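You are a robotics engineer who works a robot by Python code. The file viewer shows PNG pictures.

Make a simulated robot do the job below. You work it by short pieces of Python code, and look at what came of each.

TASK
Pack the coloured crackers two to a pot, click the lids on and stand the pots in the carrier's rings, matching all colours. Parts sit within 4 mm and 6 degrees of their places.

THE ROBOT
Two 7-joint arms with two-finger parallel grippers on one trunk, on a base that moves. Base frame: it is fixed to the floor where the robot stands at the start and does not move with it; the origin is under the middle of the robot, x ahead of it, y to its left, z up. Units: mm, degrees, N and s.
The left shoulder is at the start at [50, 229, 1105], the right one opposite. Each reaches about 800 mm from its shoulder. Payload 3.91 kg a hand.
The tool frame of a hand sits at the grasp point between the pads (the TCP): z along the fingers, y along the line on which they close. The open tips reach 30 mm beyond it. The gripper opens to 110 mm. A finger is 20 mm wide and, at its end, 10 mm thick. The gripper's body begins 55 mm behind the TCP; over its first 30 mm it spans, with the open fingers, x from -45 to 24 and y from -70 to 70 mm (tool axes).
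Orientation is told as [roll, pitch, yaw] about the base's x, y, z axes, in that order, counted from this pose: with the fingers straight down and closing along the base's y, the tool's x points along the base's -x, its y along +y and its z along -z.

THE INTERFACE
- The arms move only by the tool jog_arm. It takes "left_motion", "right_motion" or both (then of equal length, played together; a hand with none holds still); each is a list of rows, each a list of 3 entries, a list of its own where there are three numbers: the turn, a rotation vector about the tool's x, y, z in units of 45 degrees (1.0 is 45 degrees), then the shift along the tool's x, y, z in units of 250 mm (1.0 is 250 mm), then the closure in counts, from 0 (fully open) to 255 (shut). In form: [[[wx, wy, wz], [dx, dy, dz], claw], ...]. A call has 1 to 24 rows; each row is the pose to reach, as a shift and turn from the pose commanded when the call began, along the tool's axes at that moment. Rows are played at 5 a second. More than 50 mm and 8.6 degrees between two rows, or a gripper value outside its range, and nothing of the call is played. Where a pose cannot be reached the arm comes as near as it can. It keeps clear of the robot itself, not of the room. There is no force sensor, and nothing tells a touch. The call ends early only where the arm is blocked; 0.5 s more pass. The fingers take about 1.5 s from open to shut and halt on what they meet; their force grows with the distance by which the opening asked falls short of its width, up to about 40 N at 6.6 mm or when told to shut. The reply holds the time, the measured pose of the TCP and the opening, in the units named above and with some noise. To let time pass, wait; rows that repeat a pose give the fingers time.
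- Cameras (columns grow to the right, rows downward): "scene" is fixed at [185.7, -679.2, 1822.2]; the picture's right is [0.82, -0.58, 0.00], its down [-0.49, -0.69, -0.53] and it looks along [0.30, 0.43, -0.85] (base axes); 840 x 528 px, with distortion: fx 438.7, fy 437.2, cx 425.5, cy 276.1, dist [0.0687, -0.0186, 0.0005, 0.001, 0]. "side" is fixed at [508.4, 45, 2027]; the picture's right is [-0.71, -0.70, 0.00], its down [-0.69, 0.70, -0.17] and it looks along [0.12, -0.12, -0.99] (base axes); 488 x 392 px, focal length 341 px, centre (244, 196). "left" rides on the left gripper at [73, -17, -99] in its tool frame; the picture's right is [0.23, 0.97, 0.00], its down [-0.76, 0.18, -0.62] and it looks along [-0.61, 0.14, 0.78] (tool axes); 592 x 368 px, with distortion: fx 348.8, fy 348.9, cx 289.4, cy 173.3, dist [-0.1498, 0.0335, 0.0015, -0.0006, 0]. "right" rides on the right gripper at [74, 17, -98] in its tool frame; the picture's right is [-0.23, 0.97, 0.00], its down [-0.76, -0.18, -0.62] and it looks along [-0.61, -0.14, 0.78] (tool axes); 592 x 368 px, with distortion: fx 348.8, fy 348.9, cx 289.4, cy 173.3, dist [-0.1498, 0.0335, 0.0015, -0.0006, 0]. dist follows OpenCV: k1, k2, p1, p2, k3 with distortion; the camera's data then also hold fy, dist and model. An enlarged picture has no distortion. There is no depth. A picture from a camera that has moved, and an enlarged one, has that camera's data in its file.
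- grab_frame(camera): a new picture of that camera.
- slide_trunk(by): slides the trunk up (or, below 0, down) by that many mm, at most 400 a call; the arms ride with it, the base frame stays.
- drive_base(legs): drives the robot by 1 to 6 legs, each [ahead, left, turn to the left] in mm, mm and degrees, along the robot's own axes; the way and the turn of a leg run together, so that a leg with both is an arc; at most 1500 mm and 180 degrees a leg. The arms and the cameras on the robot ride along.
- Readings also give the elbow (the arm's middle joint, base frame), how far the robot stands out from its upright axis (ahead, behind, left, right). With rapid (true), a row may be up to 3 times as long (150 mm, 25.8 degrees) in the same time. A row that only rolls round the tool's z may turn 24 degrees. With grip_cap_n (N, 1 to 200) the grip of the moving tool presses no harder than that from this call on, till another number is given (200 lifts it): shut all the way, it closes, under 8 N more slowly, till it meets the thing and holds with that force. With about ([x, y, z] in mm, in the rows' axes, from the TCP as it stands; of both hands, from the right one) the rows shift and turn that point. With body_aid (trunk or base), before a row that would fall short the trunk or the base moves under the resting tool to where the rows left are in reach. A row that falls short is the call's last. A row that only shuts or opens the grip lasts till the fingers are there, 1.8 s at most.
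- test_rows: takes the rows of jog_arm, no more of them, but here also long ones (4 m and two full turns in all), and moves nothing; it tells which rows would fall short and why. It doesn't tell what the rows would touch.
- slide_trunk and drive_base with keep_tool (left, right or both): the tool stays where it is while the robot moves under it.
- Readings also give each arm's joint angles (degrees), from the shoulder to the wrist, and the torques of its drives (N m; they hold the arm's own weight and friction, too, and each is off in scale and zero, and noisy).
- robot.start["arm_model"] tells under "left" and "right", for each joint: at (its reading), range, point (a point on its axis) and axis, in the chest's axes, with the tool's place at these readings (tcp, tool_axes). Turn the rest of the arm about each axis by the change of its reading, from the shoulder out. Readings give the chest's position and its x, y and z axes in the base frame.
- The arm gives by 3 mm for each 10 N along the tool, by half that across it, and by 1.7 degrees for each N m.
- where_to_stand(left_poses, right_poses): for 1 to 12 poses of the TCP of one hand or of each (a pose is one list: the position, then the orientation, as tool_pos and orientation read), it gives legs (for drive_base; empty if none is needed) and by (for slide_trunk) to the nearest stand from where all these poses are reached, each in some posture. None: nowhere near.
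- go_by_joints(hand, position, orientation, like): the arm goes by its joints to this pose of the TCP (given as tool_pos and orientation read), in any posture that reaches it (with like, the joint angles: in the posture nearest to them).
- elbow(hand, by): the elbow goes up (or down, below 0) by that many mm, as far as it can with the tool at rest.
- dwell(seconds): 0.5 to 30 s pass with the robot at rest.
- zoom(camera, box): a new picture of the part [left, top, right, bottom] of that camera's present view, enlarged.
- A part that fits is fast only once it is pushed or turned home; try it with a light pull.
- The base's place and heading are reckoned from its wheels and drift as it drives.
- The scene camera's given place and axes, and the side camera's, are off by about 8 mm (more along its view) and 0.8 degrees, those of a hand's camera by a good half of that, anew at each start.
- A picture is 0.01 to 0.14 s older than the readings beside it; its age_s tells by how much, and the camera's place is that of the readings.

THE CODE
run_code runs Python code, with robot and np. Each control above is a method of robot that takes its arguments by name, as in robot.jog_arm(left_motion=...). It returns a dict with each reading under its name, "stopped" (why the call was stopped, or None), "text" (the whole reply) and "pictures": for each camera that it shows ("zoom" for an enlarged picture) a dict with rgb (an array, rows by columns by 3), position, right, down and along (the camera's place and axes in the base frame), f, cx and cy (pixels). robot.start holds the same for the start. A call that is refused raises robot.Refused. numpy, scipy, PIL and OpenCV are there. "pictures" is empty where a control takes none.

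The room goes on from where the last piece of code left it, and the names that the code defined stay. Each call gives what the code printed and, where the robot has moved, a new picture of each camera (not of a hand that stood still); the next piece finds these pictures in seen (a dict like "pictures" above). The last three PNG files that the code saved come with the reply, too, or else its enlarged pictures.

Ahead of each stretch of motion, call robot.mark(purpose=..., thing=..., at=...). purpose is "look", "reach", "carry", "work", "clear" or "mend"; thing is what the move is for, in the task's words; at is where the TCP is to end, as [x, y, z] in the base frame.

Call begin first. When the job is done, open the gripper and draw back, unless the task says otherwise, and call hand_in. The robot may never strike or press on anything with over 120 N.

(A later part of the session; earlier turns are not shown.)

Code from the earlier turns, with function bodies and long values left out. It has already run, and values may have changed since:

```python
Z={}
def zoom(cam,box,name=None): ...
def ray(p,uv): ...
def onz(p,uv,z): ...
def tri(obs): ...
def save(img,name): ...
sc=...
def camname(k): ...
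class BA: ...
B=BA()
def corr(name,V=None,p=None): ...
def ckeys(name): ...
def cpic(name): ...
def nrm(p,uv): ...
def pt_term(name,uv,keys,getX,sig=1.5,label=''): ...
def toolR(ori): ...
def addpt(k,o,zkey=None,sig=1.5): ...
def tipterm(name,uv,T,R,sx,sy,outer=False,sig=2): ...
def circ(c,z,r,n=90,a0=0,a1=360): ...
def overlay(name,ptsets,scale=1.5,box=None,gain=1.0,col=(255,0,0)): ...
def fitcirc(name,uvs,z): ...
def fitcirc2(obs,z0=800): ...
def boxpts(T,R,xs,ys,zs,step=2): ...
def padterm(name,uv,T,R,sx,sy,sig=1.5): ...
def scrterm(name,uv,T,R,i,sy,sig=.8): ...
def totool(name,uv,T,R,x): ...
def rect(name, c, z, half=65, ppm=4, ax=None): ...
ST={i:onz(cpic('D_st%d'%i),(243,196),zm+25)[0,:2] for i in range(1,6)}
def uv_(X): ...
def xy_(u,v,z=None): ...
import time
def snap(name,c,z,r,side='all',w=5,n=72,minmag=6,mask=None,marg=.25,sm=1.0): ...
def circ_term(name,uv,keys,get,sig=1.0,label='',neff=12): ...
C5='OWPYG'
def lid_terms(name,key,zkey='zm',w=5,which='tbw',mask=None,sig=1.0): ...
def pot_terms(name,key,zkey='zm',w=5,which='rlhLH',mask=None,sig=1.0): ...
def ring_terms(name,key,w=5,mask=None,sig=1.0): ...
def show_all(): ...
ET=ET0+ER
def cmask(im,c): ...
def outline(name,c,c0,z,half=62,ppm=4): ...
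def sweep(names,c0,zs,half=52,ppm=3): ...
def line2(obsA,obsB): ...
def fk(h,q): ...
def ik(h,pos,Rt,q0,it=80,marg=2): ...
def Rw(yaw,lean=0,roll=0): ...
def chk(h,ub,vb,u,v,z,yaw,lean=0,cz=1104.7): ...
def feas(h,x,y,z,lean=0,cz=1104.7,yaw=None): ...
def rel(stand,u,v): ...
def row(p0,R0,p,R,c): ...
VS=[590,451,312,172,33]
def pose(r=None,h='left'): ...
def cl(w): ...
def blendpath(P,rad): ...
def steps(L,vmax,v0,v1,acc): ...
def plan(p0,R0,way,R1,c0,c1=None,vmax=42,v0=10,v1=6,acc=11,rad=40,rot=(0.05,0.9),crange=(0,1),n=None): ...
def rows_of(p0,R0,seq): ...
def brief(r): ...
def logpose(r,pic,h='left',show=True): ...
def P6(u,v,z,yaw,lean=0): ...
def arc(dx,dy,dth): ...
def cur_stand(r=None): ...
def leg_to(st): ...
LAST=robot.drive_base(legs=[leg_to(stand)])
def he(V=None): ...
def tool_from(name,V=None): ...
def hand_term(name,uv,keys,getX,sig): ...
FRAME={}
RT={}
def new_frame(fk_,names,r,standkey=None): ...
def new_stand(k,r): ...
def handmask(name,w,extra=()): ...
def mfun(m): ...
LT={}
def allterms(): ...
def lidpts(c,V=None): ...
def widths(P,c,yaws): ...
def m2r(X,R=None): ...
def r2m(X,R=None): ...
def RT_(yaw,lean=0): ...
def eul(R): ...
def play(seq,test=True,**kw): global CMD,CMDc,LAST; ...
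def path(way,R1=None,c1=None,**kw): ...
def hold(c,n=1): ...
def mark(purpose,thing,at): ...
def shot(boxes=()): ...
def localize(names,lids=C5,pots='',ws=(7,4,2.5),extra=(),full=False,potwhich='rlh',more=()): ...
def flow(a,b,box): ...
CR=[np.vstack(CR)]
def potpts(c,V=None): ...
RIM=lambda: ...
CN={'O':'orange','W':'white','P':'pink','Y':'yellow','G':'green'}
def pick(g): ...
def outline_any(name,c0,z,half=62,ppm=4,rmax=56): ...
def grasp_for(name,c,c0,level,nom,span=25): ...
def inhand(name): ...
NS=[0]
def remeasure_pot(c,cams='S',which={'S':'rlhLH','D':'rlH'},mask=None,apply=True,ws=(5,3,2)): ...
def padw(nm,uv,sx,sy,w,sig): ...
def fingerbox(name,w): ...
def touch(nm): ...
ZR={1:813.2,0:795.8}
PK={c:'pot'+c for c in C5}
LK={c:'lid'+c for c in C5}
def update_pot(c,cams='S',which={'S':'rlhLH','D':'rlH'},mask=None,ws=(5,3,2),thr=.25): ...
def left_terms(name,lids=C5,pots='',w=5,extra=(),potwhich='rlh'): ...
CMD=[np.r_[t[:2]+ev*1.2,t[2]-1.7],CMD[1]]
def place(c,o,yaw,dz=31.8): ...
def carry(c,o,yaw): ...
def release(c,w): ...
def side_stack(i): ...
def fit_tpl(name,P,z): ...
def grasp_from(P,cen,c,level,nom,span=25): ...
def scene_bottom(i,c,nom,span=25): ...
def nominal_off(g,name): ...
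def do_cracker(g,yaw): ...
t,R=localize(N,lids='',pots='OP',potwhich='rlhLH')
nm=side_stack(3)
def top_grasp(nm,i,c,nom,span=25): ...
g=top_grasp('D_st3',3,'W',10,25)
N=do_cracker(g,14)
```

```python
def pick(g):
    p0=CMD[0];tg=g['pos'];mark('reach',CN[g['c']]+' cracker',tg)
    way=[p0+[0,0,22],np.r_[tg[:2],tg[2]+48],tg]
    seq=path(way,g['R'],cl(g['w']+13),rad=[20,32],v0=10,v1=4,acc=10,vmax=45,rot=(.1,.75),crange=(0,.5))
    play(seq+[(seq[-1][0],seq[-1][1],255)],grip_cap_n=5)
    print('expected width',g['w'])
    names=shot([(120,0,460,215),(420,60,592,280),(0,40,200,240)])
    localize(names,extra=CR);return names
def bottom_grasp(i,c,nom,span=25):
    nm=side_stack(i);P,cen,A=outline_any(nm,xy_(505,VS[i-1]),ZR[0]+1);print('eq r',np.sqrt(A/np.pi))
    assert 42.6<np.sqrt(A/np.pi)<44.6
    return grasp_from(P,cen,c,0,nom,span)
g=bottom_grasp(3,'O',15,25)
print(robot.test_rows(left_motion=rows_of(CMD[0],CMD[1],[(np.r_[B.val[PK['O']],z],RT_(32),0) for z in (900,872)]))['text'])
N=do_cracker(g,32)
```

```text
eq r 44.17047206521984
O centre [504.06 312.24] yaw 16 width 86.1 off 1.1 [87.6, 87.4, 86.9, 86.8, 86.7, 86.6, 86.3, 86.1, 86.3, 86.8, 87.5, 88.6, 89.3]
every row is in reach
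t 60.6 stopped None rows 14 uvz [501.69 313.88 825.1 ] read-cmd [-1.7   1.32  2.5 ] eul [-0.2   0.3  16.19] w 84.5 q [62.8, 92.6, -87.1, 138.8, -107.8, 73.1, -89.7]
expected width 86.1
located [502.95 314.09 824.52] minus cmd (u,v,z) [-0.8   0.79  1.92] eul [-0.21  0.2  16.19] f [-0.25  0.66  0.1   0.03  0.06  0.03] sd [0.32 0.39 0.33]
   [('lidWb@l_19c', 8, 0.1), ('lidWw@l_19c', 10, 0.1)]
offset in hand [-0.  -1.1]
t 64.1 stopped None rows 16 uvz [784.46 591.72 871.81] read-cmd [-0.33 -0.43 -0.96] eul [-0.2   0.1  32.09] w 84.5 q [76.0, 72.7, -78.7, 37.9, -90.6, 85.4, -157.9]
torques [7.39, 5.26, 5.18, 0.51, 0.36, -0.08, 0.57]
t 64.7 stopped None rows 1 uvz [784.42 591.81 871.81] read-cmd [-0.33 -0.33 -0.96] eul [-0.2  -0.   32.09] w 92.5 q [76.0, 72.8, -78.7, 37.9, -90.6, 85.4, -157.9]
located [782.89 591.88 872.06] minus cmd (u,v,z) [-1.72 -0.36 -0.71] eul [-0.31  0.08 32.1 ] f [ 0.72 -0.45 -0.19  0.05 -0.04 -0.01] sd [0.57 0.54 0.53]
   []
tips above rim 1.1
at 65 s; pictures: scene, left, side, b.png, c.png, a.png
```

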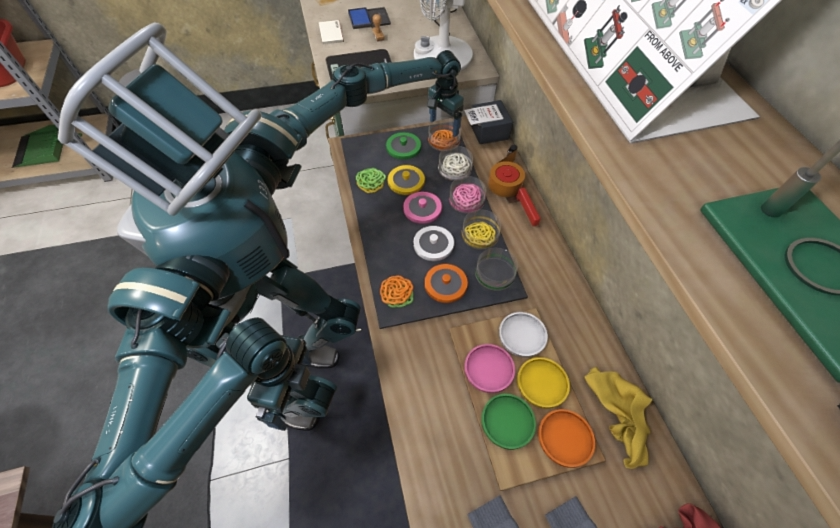

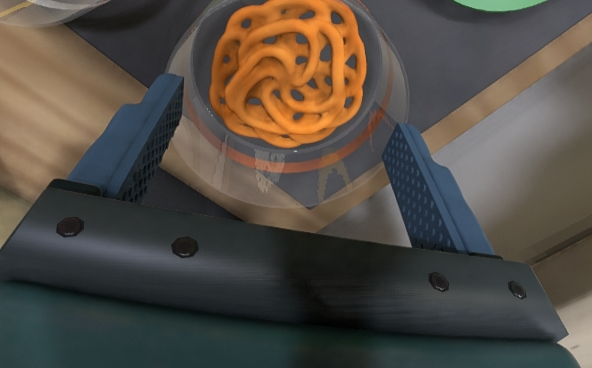

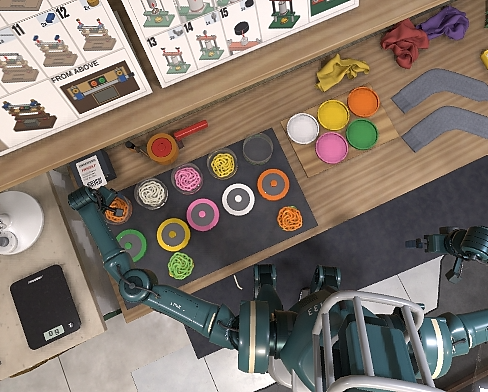

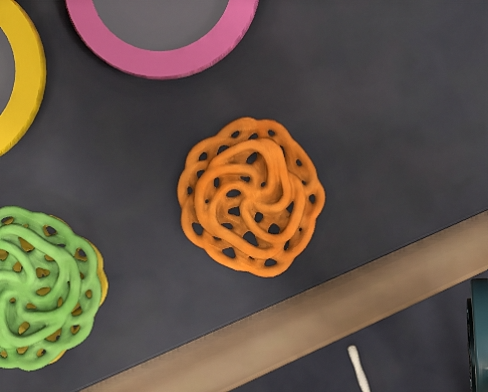

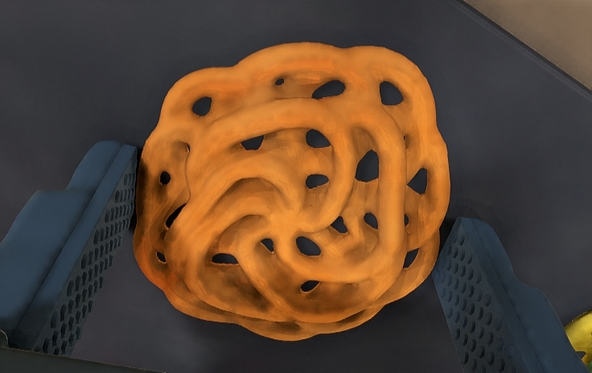

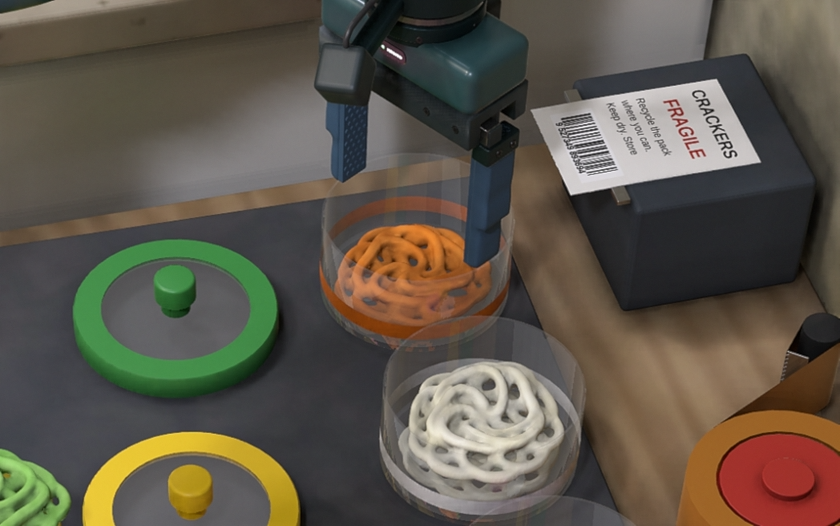

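```python
print(LAST['text'])
save(np.vstack([overlay(n,sum([lidpts(c) for c in 'YPW'],[]),1.6,gain=1.3) for n in ('l_17','l_19')]),'a.png')
zoom('scene',[340,135,480,223],'S_lidY2');zoom('side',[133,203,214,268],'D_lidY2')
save(np.hstack([overlay('S_lidY2',lidpts('Y'),1)[:392],overlay('D_lidY2',lidpts('Y'),1)]),'b.png')
for k in ('f17','f18','f19','f20'): print(k,FRAME[k]['r']['time_s'],FRAME[k]['r']['chest position'],FRAME[k]['r']['left_elbow'])
```

```text
time_s: 64.7
left_tool_pos: [953.3, 248.5, 871.8]
left_orientation: [-0.2, 0.0, 9.5]
left_gripper_width: 92.5
left_joint angles: [76.0, 72.8, -78.7, 37.9, -90.6, 85.4, -157.9]
left_joint torques: [7.65, 4.83, 4.86, 0.64, 0.35, -0.04, 0.59]
left_elbow: [659.2, 297.5, 1085.1]
right_tool_pos: [145.1, -344.8, 1060.7]
right_orientation: [-0.1, -0.1, -47.9]
right_gripper_width: 109.9
right_joint angles: [101.8, 75.8, -69.7, 131.8, -65.5, 111.0, -118.9]
right_joint torques: [6.63, -1.38, 4.8, -1.57, -0.1, -0.03, -0.02]
right_elbow: [-129.6, -392.9, 1132.9]
left joints allow a turn about the tool's z of: [10.0, -330.0]
trunk travel left (down, up): [-327.0, 176.0]
robot x, y, heading: [162.4, 67.4, -47.9]
stands out: [452.0, 295.0, 758.0, 590.0]
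chest position: [164.9, 66.1, 1109.4]
chest axes: [[0.6715, -0.741, 0.0], [0.741, 0.6715, 0.0], [0.0, 0.0, 1.0]]
f17 52.1 [165.2, 65.1, 1105.6] [600.6, 387.9, 1102.8]
f18 55.8 [165.4, 65.4, 1108.0] [656.9, 292.3, 1085.9]
f19 60.6 [165.4, 65.4, 1108.0] [602.7, 385.8, 1105.8]
f20 64.7 [164.9, 66.1, 1109.4] [659.2, 297.5, 1085.1]
at 65 s; pictures: a.png, b.png
```

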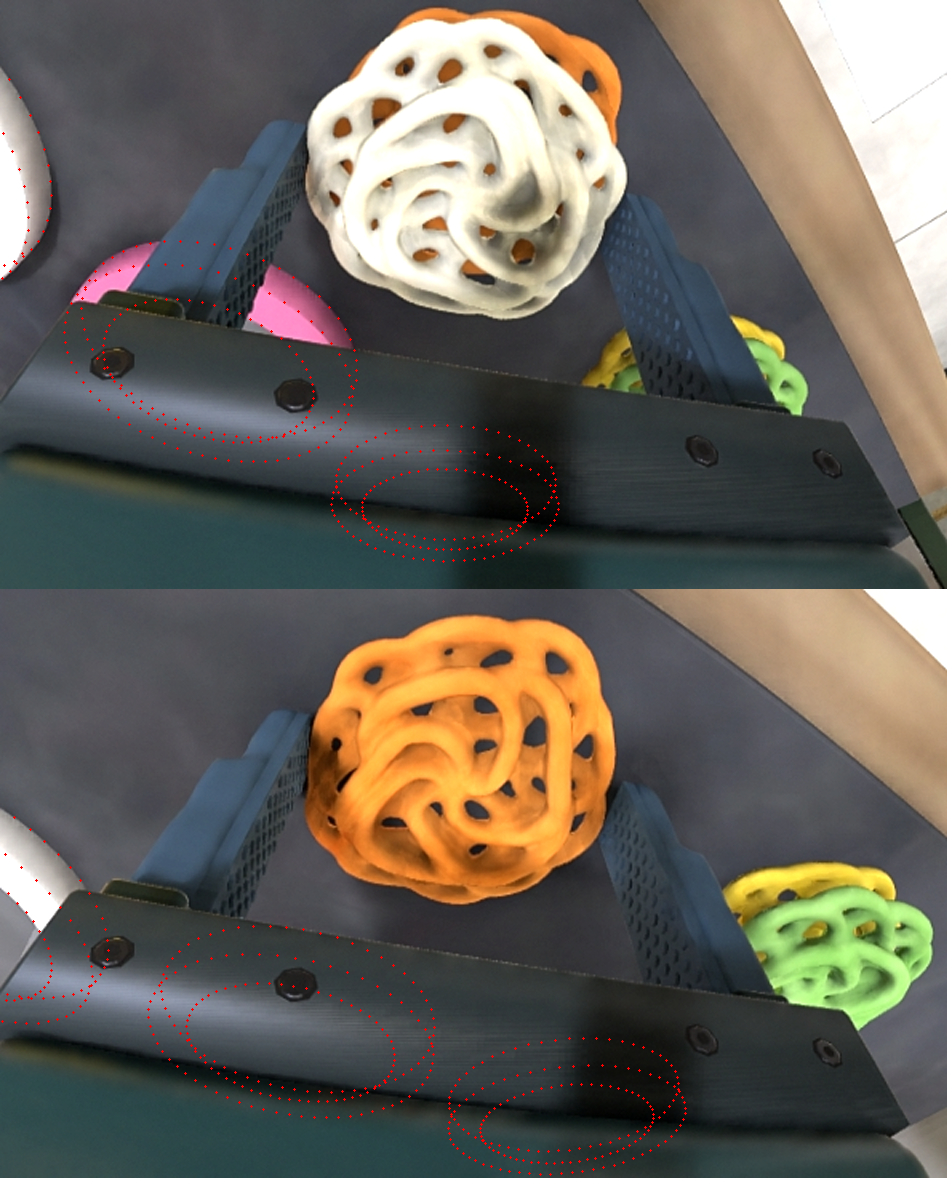

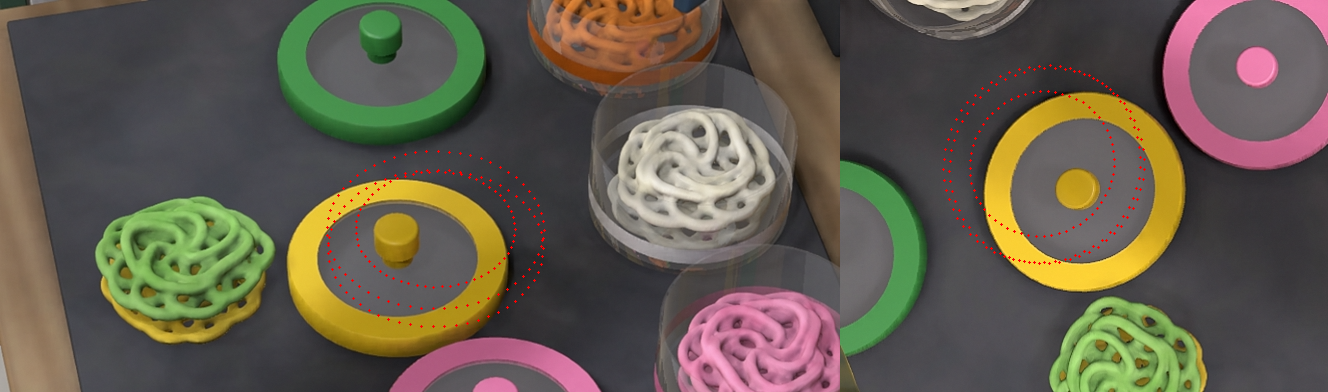

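```python
t18,R18=tool_from('l_18');tg=g['pos']
seq=plan(t18,R18,[t18+[0,0,22],np.r_[tg[:2],tg[2]+48],tg],g['R'],0,0,rad=[20,32],v0=10,v1=4,acc=10,vmax=45,rot=(.1,.75))
print(np.array([uv_(s[0])[0] for s in seq]).round())
def update_lid(c,guess,names,ws=(7,4,2.5)):
    NS[0]+=1;key='lid%s%d'%(c,NS[0]);B.add(key,guess)
    for w in ws:
        T=sum([lid_terms(n,key,w=w,which='tbw' if n[0]=='S' else 'tw') for n in names],[])
        B.solve(T,iters=5,verbose=False,fixed=[k for k in B.val if k!=key])
    print('lid',c,uv_(B.val[key])[0],'moved',uv_(B.val[key]-B.val[LK[c]])[0],[(len(t[2](B.val)),round(float(np.median(np.abs(t[2](B.val)))),1)) for t in T]);LK[c]=key;ET.extend(T)
update_lid('Y',onz(cpic('D_lidY2'),[(236,189)],B.val['zk'][0])[0,:2],['S_lidY2','D_lidY2'])
for c in 'PWO':
    u,v=sc['lid'+c];zoom('scene',[u-70,v-44,u+70,v+44],'S_chk')
    T=lid_terms('S_chk',LK[c],w=4);print(c,[(len(t[2](B.val)),round(float(np.median(np.abs(t[2](B.val)))),1)) for t in T])
nm=side_stack(2)
g=top_grasp(nm,2,'G',15,25);print('stack 2 was',uv_(outline('D_st2','G',ST[2],814)[1]))
```

```text
[[786. 450. 881.]
 [775. 444. 892.]
 [750. 432. 891.]
 [717. 417. 888.]
 [680. 399. 885.]
 [643. 381. 882.]
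 [606. 363. 879.]
 [569. 345. 876.]
 [533. 327. 873.]
 [509. 316. 860.]
 [504. 313. 839.]
 [504. 313. 826.]
 [504. 313. 823.]]
lid Y [618.75 435.18] moved [-24.54 -16.26] [(30, 0.3), (30, 0.3), (72, 0.2), (30, 0.1), (72, 0.2)]
P [(30, 0.3), (29, 0.2), (72, 0.3)]
W [(30, 0.3), (30, 0.1), (72, 0.3)]
O [(30, 0.4), (30, 0.4), (72, 0.3)]
template fit: median 0.25 angle 110 costs [(10, 110), (10, 110), (11, 110), (15, 111), (37, 106)]
centroid [507.06 450.09]
G centre [507.03 450.16] yaw 16 width 85.4 off -1.0 [86.3, 86.1, 85.7, 85.8, 85.9, 85.8, 85.5, 85.3, 85.5, 85.9, 86.8, 87.8, 88.6]
stack 2 was [[506.96 450.15]]
at 65 s; pictures: b.png
```

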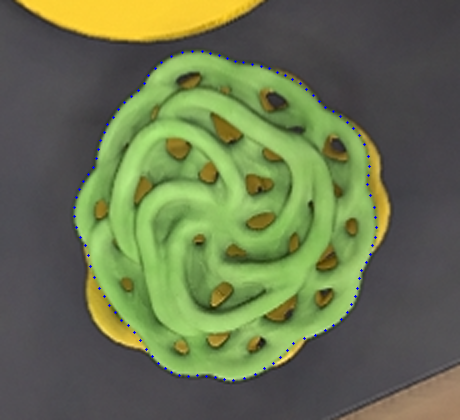

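```python
ZT=930
def pick(g):
    p0=CMD[0];tg=g['pos'];mark('reach',CN[g['c']]+' cracker',tg)
    way=[np.r_[p0[:2],ZT],np.r_[tg[:2],ZT-5],tg]
    seq=path(way,g['R'],cl(g['w']+13),rad=[45,50],v0=10,v1=4,acc=9,vmax=38,rot=(.1,.75),crange=(0,.5))
    play(seq+[(seq[-1][0],seq[-1][1],255)],grip_cap_n=5)
    print('expected width',g['w'])
    names=shot([(120,0,460,215),(420,60,592,280),(0,40,200,240)])
    localize(names,extra=CR);return names
def place(c,o,yaw,dz=31.9):
    p0=CMD[0];R=RT_(yaw);tg=np.r_[B.val[PK[c]]-(R@o)[:2],RIM()+dz];mark('carry',CN[c]+' cracker',tg)
    way=[np.r_[p0[:2],ZT-5],np.r_[tg[:2],ZT],tg]
    play(path(way,R,rad=[55,38],v0=7,v1=3,acc=9,vmax=38,rot=(.15,.8)))
def release(c,w):
    play(hold(cl(w+8)))
    names=shot([(120,0,460,215),(420,40,592,260),(0,0,200,200)])
    i=C5.index(c);t,R=localize(names,lids='',pots=C5[max(0,i-1):i+2],potwhich='rlh');CMD[0]=t
    print('tips above rim',round(t[2]-30-RIM(),1))
    u,v=sc['pot'+c];zoom('scene',[u-55,v-45,u+55,v+45],'s_tmp')
    save(Z['s_tmp']['rgb'],'a.png');return names
for c in 'W': update_pot(c)
t,R=localize(N,lids='',pots='O',potwhich='rlhLH');CMD[0]=t
print(robot.test_rows(left_motion=rows_of(CMD[0],CMD[1],[(np.r_[B.val[PK['G']],z],RT_(-12),0) for z in (930,872)]))['text'])
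N=do_cracker(g,-12)
```

```text
pot W moved [0.06 0.18] now [785.33 451.75] [(28, 0.1), (28, 0.3), (28, 0.2), (18, 0.2), (28, 0.1)]
located [782.96 592.48 872.05] minus cmd (u,v,z) [ 0.07  0.59 -0.01] eul [-0.29  0.09 32.1 ] f [ 1.03  0.05 -0.19  0.06 -0.03 -0.01] sd [0.16 0.17 0.11]
   [('potOr@l_20a', 26, 0.2), ('potOl@l_20a', 13, 1.3), ('potOh@l_20a', 13, 1.6), ('potOL@l_20a', 28, 0.2), ('potOH@l_20a', 28, 0.2), ('potOr@l_20b', 15, 0.2), ('potOL@l_20b', 18, 0.2), ('potOH@l_20b', 18, 0.2), ('potOr@l_20c', 8, 0.2), ('potOl@l_20c', 7, 1.8), ('potOh@l_20c', 8, 1.7), ('potOL@l_20c', 14, 0.1), ('potOH@l_20c', 14, 0.1)]
every row is in reach
t 69.7 stopped None rows 16 uvz [508.19 448.73 841.8 ] read-cmd [ 0.64 -0.77  1.8 ] eul [-0.3   0.1  16.09] w 84.4 q [78.3, 117.7, -99.8, 131.0, -99.1, 71.1, -124.3]
expected width 85.4
located [508.7  449.06 841.01] minus cmd (u,v,z) [ 1.39 -0.14  1.01] eul [-0.22  0.14 16.11] f [-0.1  -0.19  0.03 -0.    0.01 -0.03] sd [0.25 0.26 0.31]
   [('lidY6w@l_21a', 4, 0.1), ('lidPb@l_21c', 14, 0.2), ('lidPw@l_21c', 20, 0.9), ('lidY6w@l_21c', 4, 0.1)]
offset in hand [-0.  1.]
t 74.2 stopped None rows 21 uvz [786.93  31.27 876.1 ] read-cmd [ 1.47 -0.38  3.23] eul [ -0.1   -0.   -11.91] w 84.4 q [83.3, 16.7, -82.9, 39.9, -98.1, 88.4, -143.8]
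torques [16.29, 1.26, 5.13, 1.07, 0.42, -0.12, 0.53]
t 74.8 stopped None rows 1 uvz [786.96  31.72 876.1 ] read-cmd [1.66 0.02 3.23] eul [ -0.1   -0.   -11.91] w 92.3 q [83.3, 16.8, -82.9, 40.0, -98.1, 88.4, -143.8]
located [786.71  31.79 875.11] minus cmd (u,v,z) [1.28 0.72 2.24] eul [ -0.05   0.01 -11.85] f [ 0.18  0.21  0.2  -0.03  0.03 -0.05] sd [0.15 0.16 0.1 ]
   [('potY4l@l_22a', 12, 0.7), ('potY4h@l_22a', 11, 0.3), ('potGr@l_22a', 24, 0.4), ('potGl@l_22a', 10, 0.7), ('potGh@l_22a', 12, 1.3), ('potY4r@l_22b', 11, 0.2), ('potY4l@l_22b', 14, 0.6), ('potY4h@l_22b', 15, 0.2), ('potGr@l_22b', 15, 0.3), ('potGr@l_22c', 10, 0.4), ('potGl@l_22c', 7, 1.2), ('potGh@l_22c', 8, 0.8)]
tips above rim 4.1
at 75 s; pictures: scene, left, side, c.png, a.png
```

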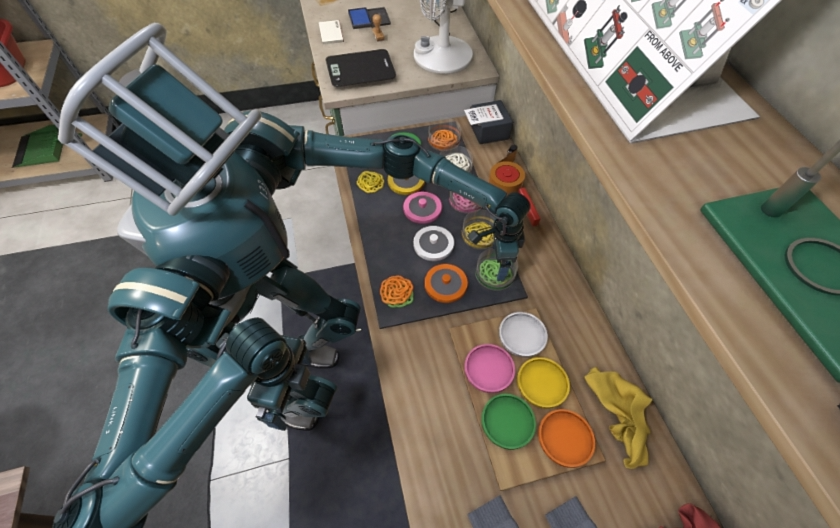

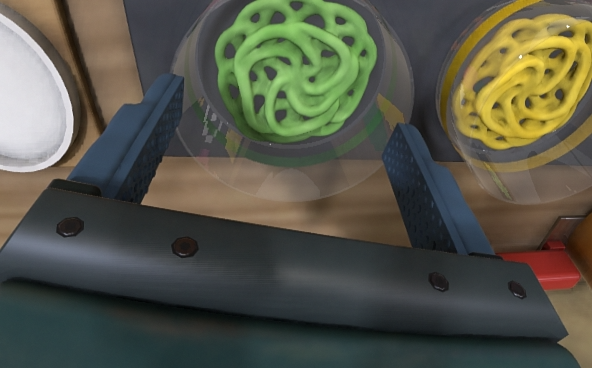

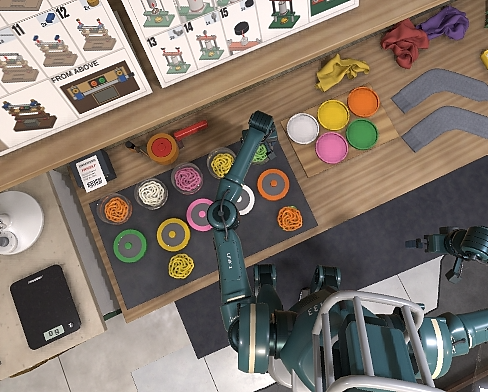

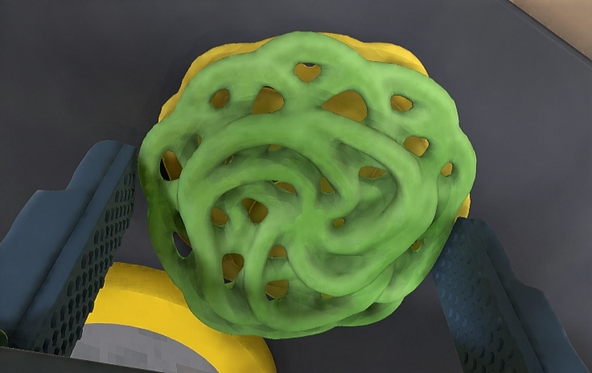

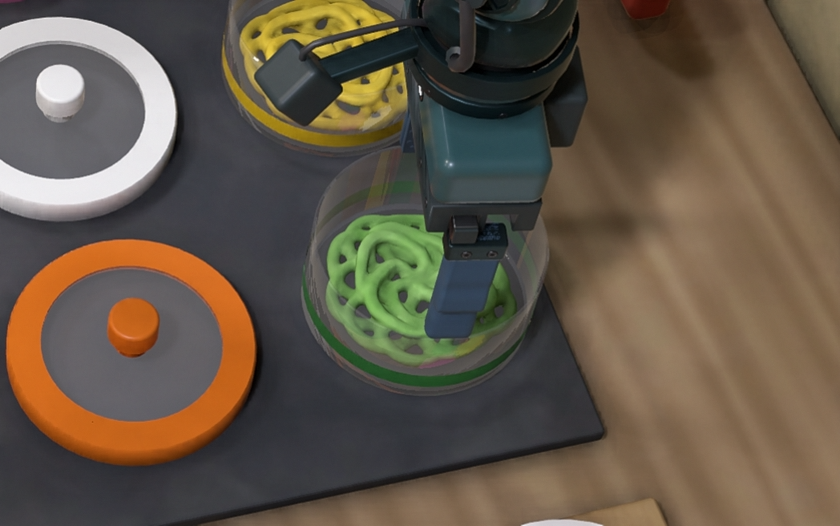

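```python
EZ={'O':-.7,'W':0,'P':.7,'Y':1.2,'G':1.5};FROM=['G']
def carry(c,o,yaw):
    w0=LAST['left_gripper_width'];place(c,o,yaw,dz=31.9+EZ[FROM[0]]-EZ[c]);w=LAST['left_gripper_width'];FROM[0]=c
    assert abs(w-w0)<2.0,'grip changed'
    return release(c,w)
nm=side_stack(5)
g=top_grasp(nm,5,'O',-8,20)
g['pos'][2]-=.3
N=do_cracker(g,32)
```

```text
template fit: median 0.16 angle 330 costs [(5, 330), (5, 330), (6, 329), (8, 331), (183, 183)]
centroid [504.11  32.07]
O centre [504.13  32.09] yaw -4 width 86.1 off 0.7 [90.1, 89.5, 89.2, 88.6, 87.9, 86.9, 86.1, 86.6, 87.2, 87.7, 87.9]
t 79.3 stopped None rows 15 uvz [503.64  30.38 839.4 ] read-cmd [-1.4  -2.03 -0.3 ] eul [-0.1  -0.   -4.11] w 84.9 q [75.2, 31.5, -88.7, 113.1, -104.2, 89.0, -77.2]
expected width 86.1
located [503.78  30.84 839.87] minus cmd (u,v,z) [-0.4  -1.95  0.17] eul [-0.01  0.02 -4.08] f [-0.33 -0.13 -0.33 -0.04  0.02 -0.02] sd [0.44 0.36 0.35]
   [('lidWb@l_23b', 4, 0.1), ('lidPb@l_23b', 11, 0.1), ('lidPw@l_23b', 4, 0.1)]
offset in hand [-0.  -0.7]
t 84.4 stopped None rows 24 uvz [785.58 592.4  874.51] read-cmd [ 0.9   0.17 -0.56] eul [ 0.1   0.1  31.89] w 84.9 q [76.5, 71.8, -78.0, 36.6, -91.9, 86.3, -158.6]
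t 85.2 stopped None rows 1 uvz [785.54 592.5  874.41] read-cmd [ 0.89  0.27 -0.66] eul [ 0.1   0.1  31.89] w 92.8 q [76.5, 71.8, -78.0, 36.6, -91.9, 86.3, -158.6]
located [785.27 591.96 874.19] minus cmd (u,v,z) [ 0.45  0.05 -0.88] eul [ 0.09  0.13 31.89] f [-0.05 -0.2  -0.   -0.01  0.01 -0.  ] sd [0.17 0.17 0.11]
   [('potOr@l_24a', 25, 0.3), ('potOl@l_24a', 9, 1.1), ('potOh@l_24a', 11, 0.7), ('potOr@l_24b', 15, 0.3), ('potOr@l_24c', 10, 0.4), ('potOl@l_24c', 5, 0.9), ('potOh@l_24c', 6, 1.5)]
tips above rim 3.2
at 85 s; pictures: scene, left, side, b.png, c.png, a.png
```

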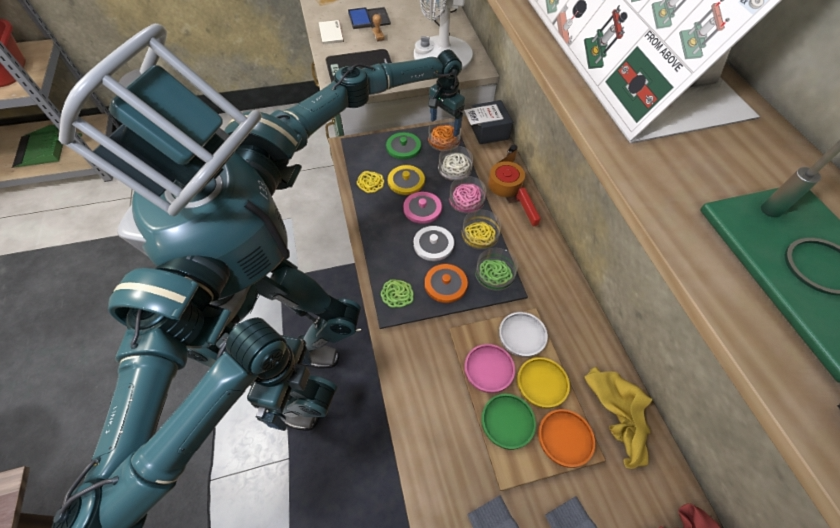

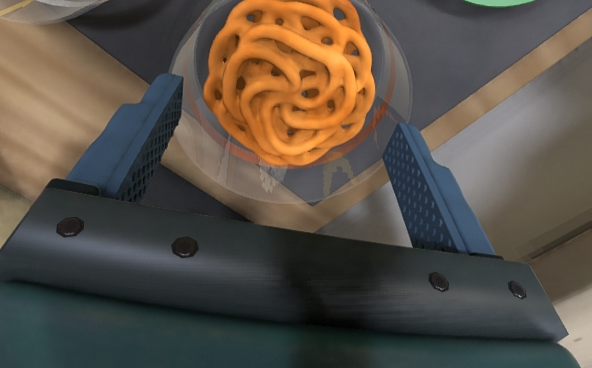

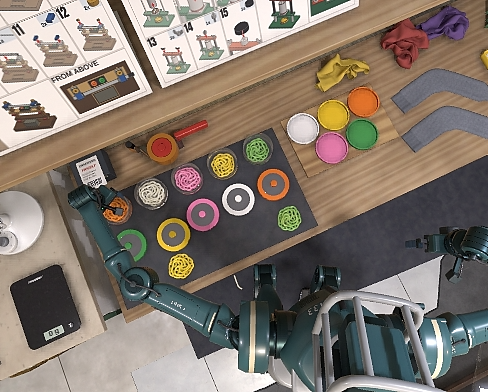

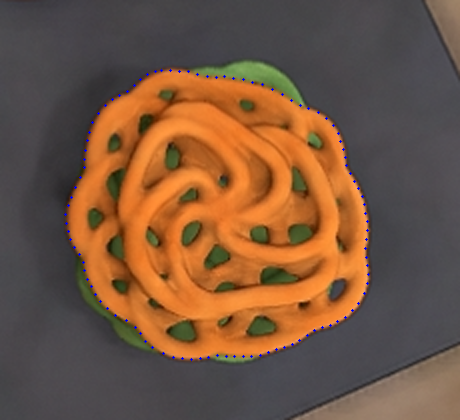

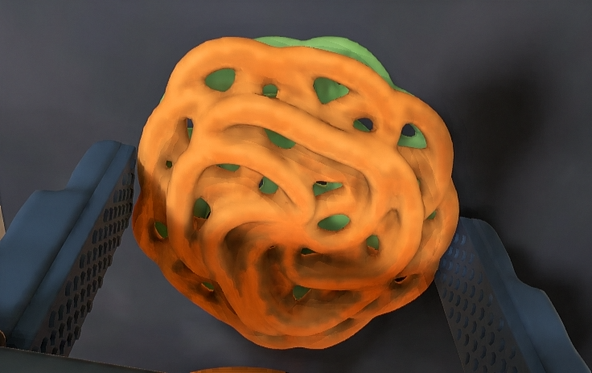

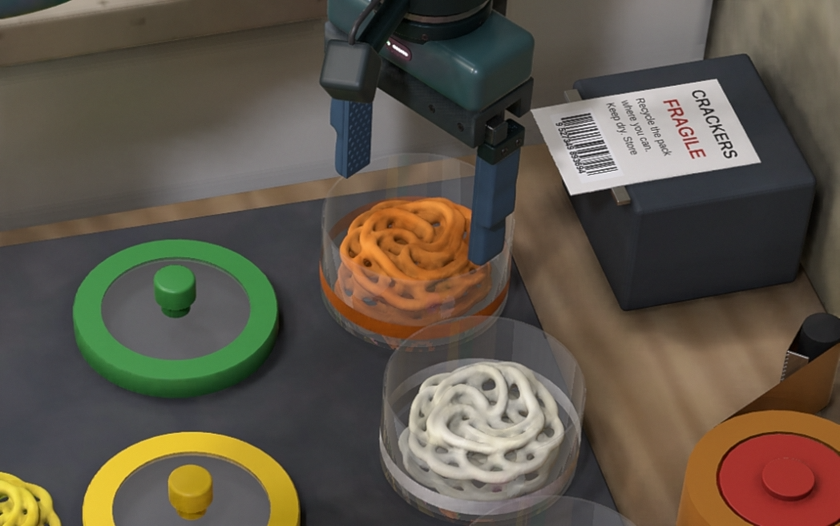

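```python
EZ={k:v*.4 for k,v in EZ.items()}
def bottom_grasp(i,c,nom,span=25):
    nm=side_stack(i);P,cen,A=outline_any(nm,xy_(505,VS[i-1]),ZR[0]+1,rmax=53);print('eq r',np.sqrt(A/np.pi))
    assert 42.6<np.sqrt(A/np.pi)<44.6
    return grasp_from(P,cen,c,0,nom,span)
g=bottom_grasp(2,'Y',15,20)
N=do_cracker(g,-4)
```

```text
eq r 44.17204605482686
Y centre [505.79 452.68] yaw 31 width 92.1 off 1.7 [94.1, 95.0, 95.5, 95.9, 95.8, 95.4, 94.8, 93.9, 92.9, 92.1, 91.9]
t 90.0 stopped None rows 17 uvz [504.58 453.51 822.4 ] read-cmd [-0.55 -0.46 -0.2 ] eul [-0.4   0.1  31.19] w 89.0 q [76.4, 117.5, -102.4, 130.1, -101.1, 67.0, -109.5]
expected width 92.1
located [504.23 453.87 823.32] minus cmd (u,v,z) [-0.68 -0.27  0.72] eul [-0.39  0.12 31.14] f [ 1.2   0.87 -0.45  0.02 -0.05  0.  ] sd [0.3  0.26 0.3 ]
   [('lidPb@l_25c', 14, 1.1), ('lidPw@l_25c', 7, 0.3), ('lidY6b@l_25c', 9, 1.1)]
offset in hand [ 0.  -1.7]
t 94.0 stopped None rows 18 uvz [785.65 175.98 873.2 ] read-cmd [-0.08  1.    1.09] eul [-0.3  -0.1  -3.81] w 89.0 q [81.1, 43.2, -82.2, 65.8, -96.3, 88.7, -136.5]
t 94.5 stopped None rows 1 uvz [785.61 176.07 873.  ] read-cmd [-0.08  1.1   0.89] eul [-0.3  -0.1  -3.81] w 97.4 q [81.1, 43.2, -82.2, 65.8, -96.3, 88.7, -136.5]
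located [786.01 175.58 872.57] minus cmd (u,v,z) [-0.08  0.49  0.46] eul [-0.33 -0.01 -3.84] f [ 0.28  0.19  0.13 -0.01 -0.07  0.  ] sd [0.14 0.14 0.08]
   [('potP5l@l_26a', 9, 0.3), ('potP5h@l_26a', 8, 1.2), ('potY4r@l_26a', 26, 0.5), ('potY4l@l_26a', 11, 1.5), ('potY4h@l_26a', 13, 1.7), ('potGl@l_26a', 8, 0.2), ('potP5r@l_26b', 15, 0.3), ('potP5l@l_26b', 14, 0.2), ('potP5h@l_26b', 15, 1.1), ('potY4r@l_26b', 16, 0.4), ('potY4r@l_26c', 9, 0.7), ('potY4l@l_26c', 8, 1.2), ('potY4h@l_26c', 8, 1.7), ('potGl@l_26c', 12, 0.3), ('potGh@l_26c', 10, 0.3)]
tips above rim 1.6
at 95 s; pictures: scene, left, side, b.png, c.png, a.png
```

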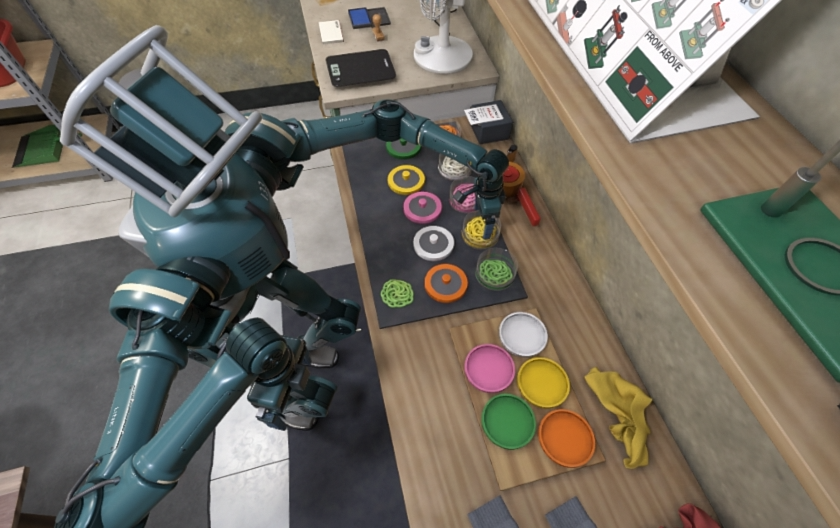

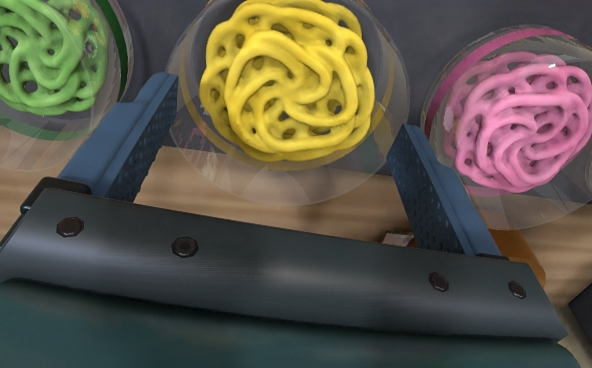

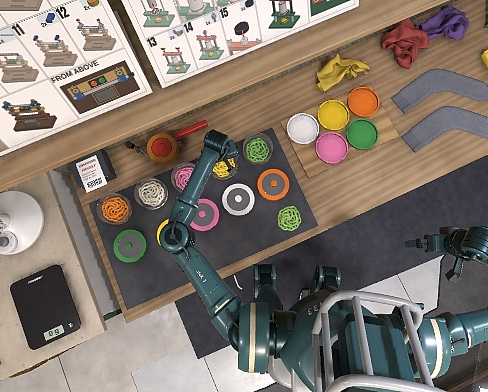

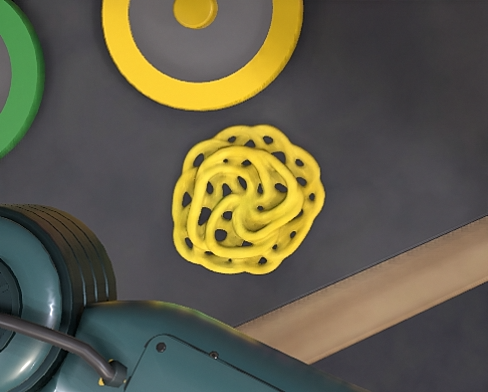

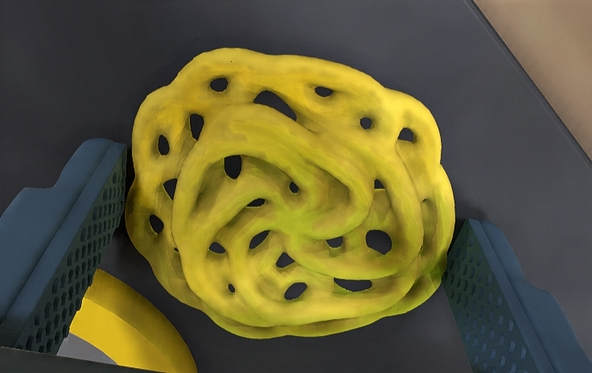

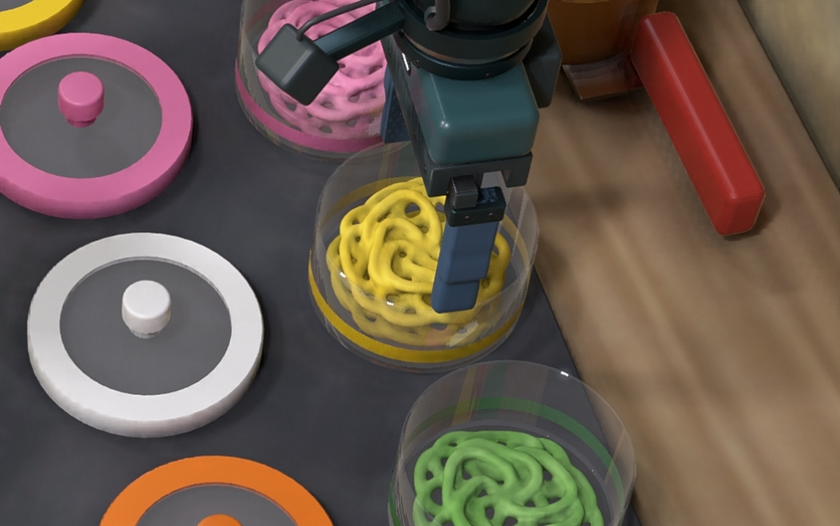

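```python
for c in 'O': update_pot(c,'SD',which={'S':'rlh','D':'rl'})
g=bottom_grasp(5,'G',-15,25)
N=do_cracker(g,-14)
```

```text
pot O moved [-0.05  0.11] now [785.13 591.42] [(25, 0.2), (27, 0.1), (27, 0.2)]
eq r 43.50426885163463
G centre [506.24  30.52] yaw -20 width 85.1 off -0.6 [85.6, 85.8, 85.7, 85.5, 85.2, 85.1, 85.5, 85.8, 86.7, 87.5, 88.2, 88.5, 89.2]
t 99.7 stopped None rows 17 uvz [503.95  28.35 824.  ] read-cmd [-2.54 -0.71  1.4 ] eul [  0.    -0.   -20.01] w 83.6 q [73.5, 30.9, -89.8, 111.7, -106.2, 87.7, -93.7]
expected width 85.1
located [503.94  28.36 823.79] minus cmd (u,v,z) [-2.09 -1.6   1.19] eul [  0.08  -0.02 -20.03] f [ 0.06 -0.4   0.6   0.   -0.02 -0.  ] sd [0.39 0.29 0.32]
   [('lidWt@l_27b', 5, 0.7), ('lidWb@l_27b', 16, 0.6), ('lidWw@l_27b', 24, 0.5)]
offset in hand [0.  0.6]
t 103.1 stopped None rows 15 uvz [785.46  31.42 874.1 ] read-cmd [-0.05 -0.04  1.35] eul [ -0.1   -0.   -14.11] w 83.6 q [83.0, 17.2, -83.1, 41.0, -98.0, 88.1, -145.3]
t 103.6 stopped None rows 1 uvz [785.22  31.21 874.1 ] read-cmd [-0.35 -0.14  1.35] eul [ -0.1   -0.   -14.11] w 91.8 q [83.0, 17.2, -83.1, 41.0, -98.0, 88.1, -145.3]
located [784.27  31.29 873.16] minus cmd (u,v,z) [-1.22 -0.18  0.4 ] eul [ -0.12  -0.03 -14.11] f [-0.12 -0.61 -0.28  0.03  0.01 -0.01] sd [0.15 0.16 0.1 ]
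   [('potY4l@l_28a', 12, 0.6), ('potY4h@l_28a', 10, 0.8), ('potGr@l_28a', 25, 0.4), ('potGl@l_28a', 13, 1.0), ('potGh@l_28a', 14, 1.3), ('potY4r@l_28b', 11, 0.2), ('potY4l@l_28b', 14, 0.5), ('potY4h@l_28b', 15, 0.6), ('potGr@l_28b', 15, 0.4), ('potGr@l_28c', 8, 0.5), ('potGl@l_28c', 9, 1.3), ('potGh@l_28c', 9, 0.8)]
tips above rim 2.2
at 104 s; pictures: scene, left, side, b.png, c.png, a.png
```

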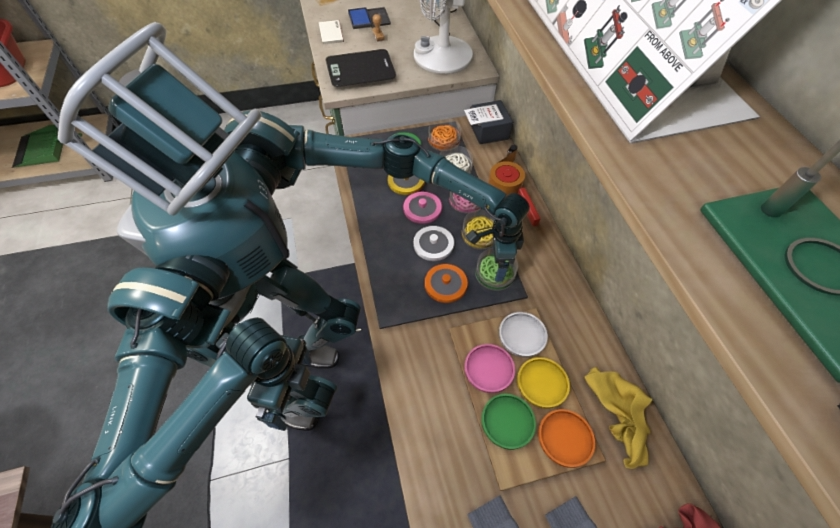

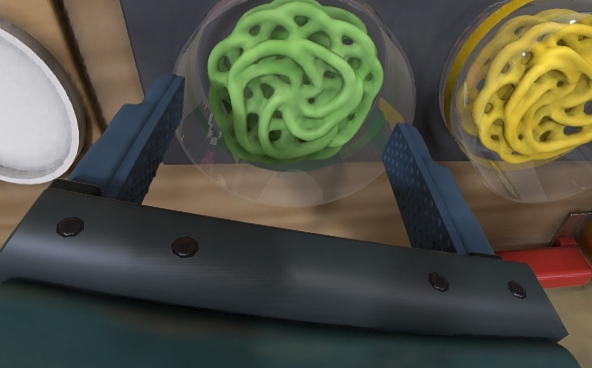

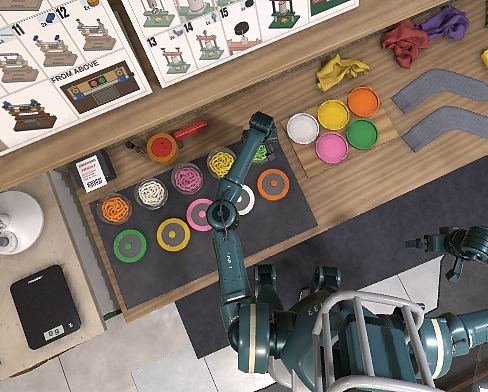

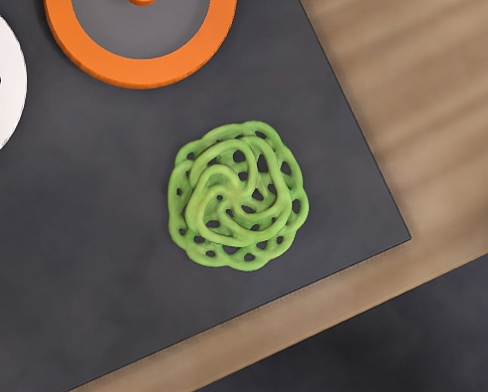

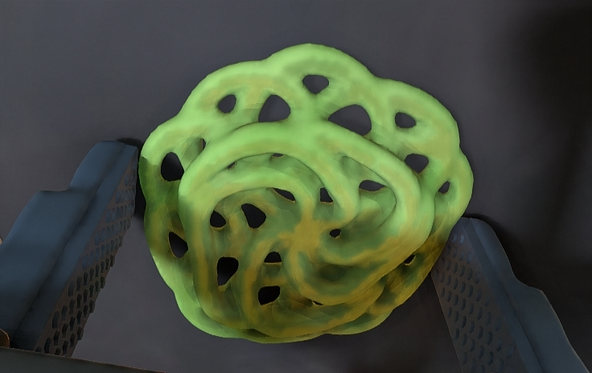

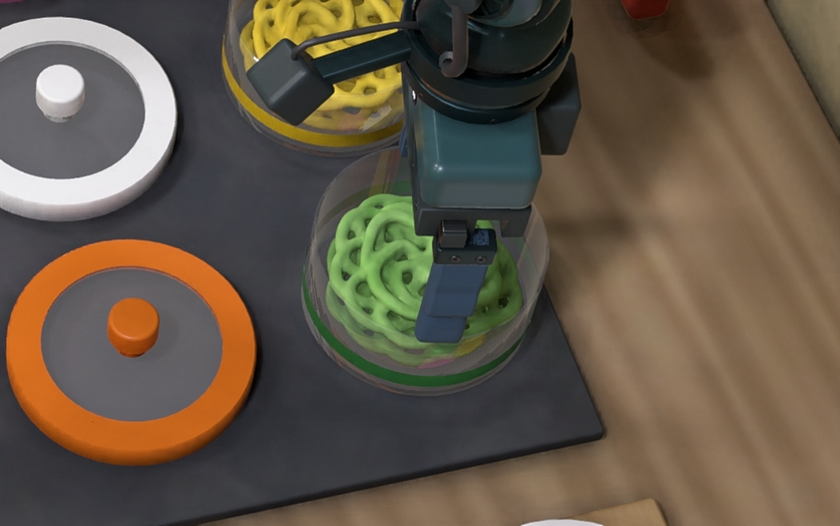

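```python
for n in list(LT):
    LT[n]=[t for t in LT[n] if np.sqrt(np.mean(t[2](B.val)**2))<.75]
t0=time.time();B.solve(allterms(),iters=4);print(time.time()-t0)
for k in ['he','A','zm','zk','zc','lidS','potS','c_left','c_scene','c_side']: print(k,B.val[k],B.sd[k])
print('rim',RIM(),'lid top',B.val['zm']+B.val['lidS'][0],'lid bottom',B.val['zm']+B.val['lidS'][3])
F=np.array([B.val[k] for k in FRAME]);print('frame noise',F.std(0));print('read resid',np.array([RT[k][2](B.val) for k in FRAME]).std(0))
for c in 'OY': update_pot(c,'S',which={'S':'rlh'})
V=B.val;zl=V['zm'][0]+V['lidS'][0];zk=V['zk'][0]
def knob(c): return [circ(V['lid'+c],zk,10,30),circ(V['lid'+c],zk-2,12,30),circ(V['lid'+c],zl+7,12,30),circ(V['lid'+c],zl-1,8,30)]
save(np.hstack([overlay('l_3a',knob('W'),5,box=[250,225,370,335]),overlay('S_lidG',knob('G'),5,box=[360,185,480,295])]),'a.png')
```

```text
iters 3 cost 469.8
6.564741373062134
he [  0.48  -5.01 128.86   0.55  -0.25   0.06] [0.09 0.23 0.38 0.04 0.03 0.03]
A [-2.31 -1.84 -0.    0.    0.    0.47] [0.53 0.76 0.05 0.01 0.01 0.07]
zm [786.88] [1.]
zk [821.9] [1.]
zc [785.87] [1.01]
lidS [15.12 58.4  42.84  1.5 ] [0.92 0.05 0.04 0.92]
potS [54.15 54.66 12.94 22.94 55.2 ] [0.92 0.08 0.91 0.91 0.04]
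c_left [-0.51  1.23 -3.91 -0.49  0.21 -0.09] [0.22 0.31 0.42 0.04 0.03 0.03]
c_scene [ 2.92 -4.58 -5.51  0.15  0.81 -0.1 ] [1.45 0.93 1.07 0.04 0.06 0.06]
c_side [-1.21  0.58  0.2   0.23  0.13 -0.03] [1.57 2.35 0.82 0.11 0.07 0.07]
rim 841.0294013593036 lid top [802.] lid bottom [788.37]
frame noise [0.4  0.46 0.53 0.04 0.03 0.03]
read resid [0.67 0.78 0.69 0.59 0.59 0.51]
pot O moved [ 0.03 -0.04] now [785.43 591.57] [(28, 0.3), (28, 0.1), (28, 0.1)]
pot Y moved [ 0.03 -0.03] now [786.18 173.53] [(21, 0.2), (27, 0.1), (25, 0.2)]
at 104 s; pictures: a.png
```

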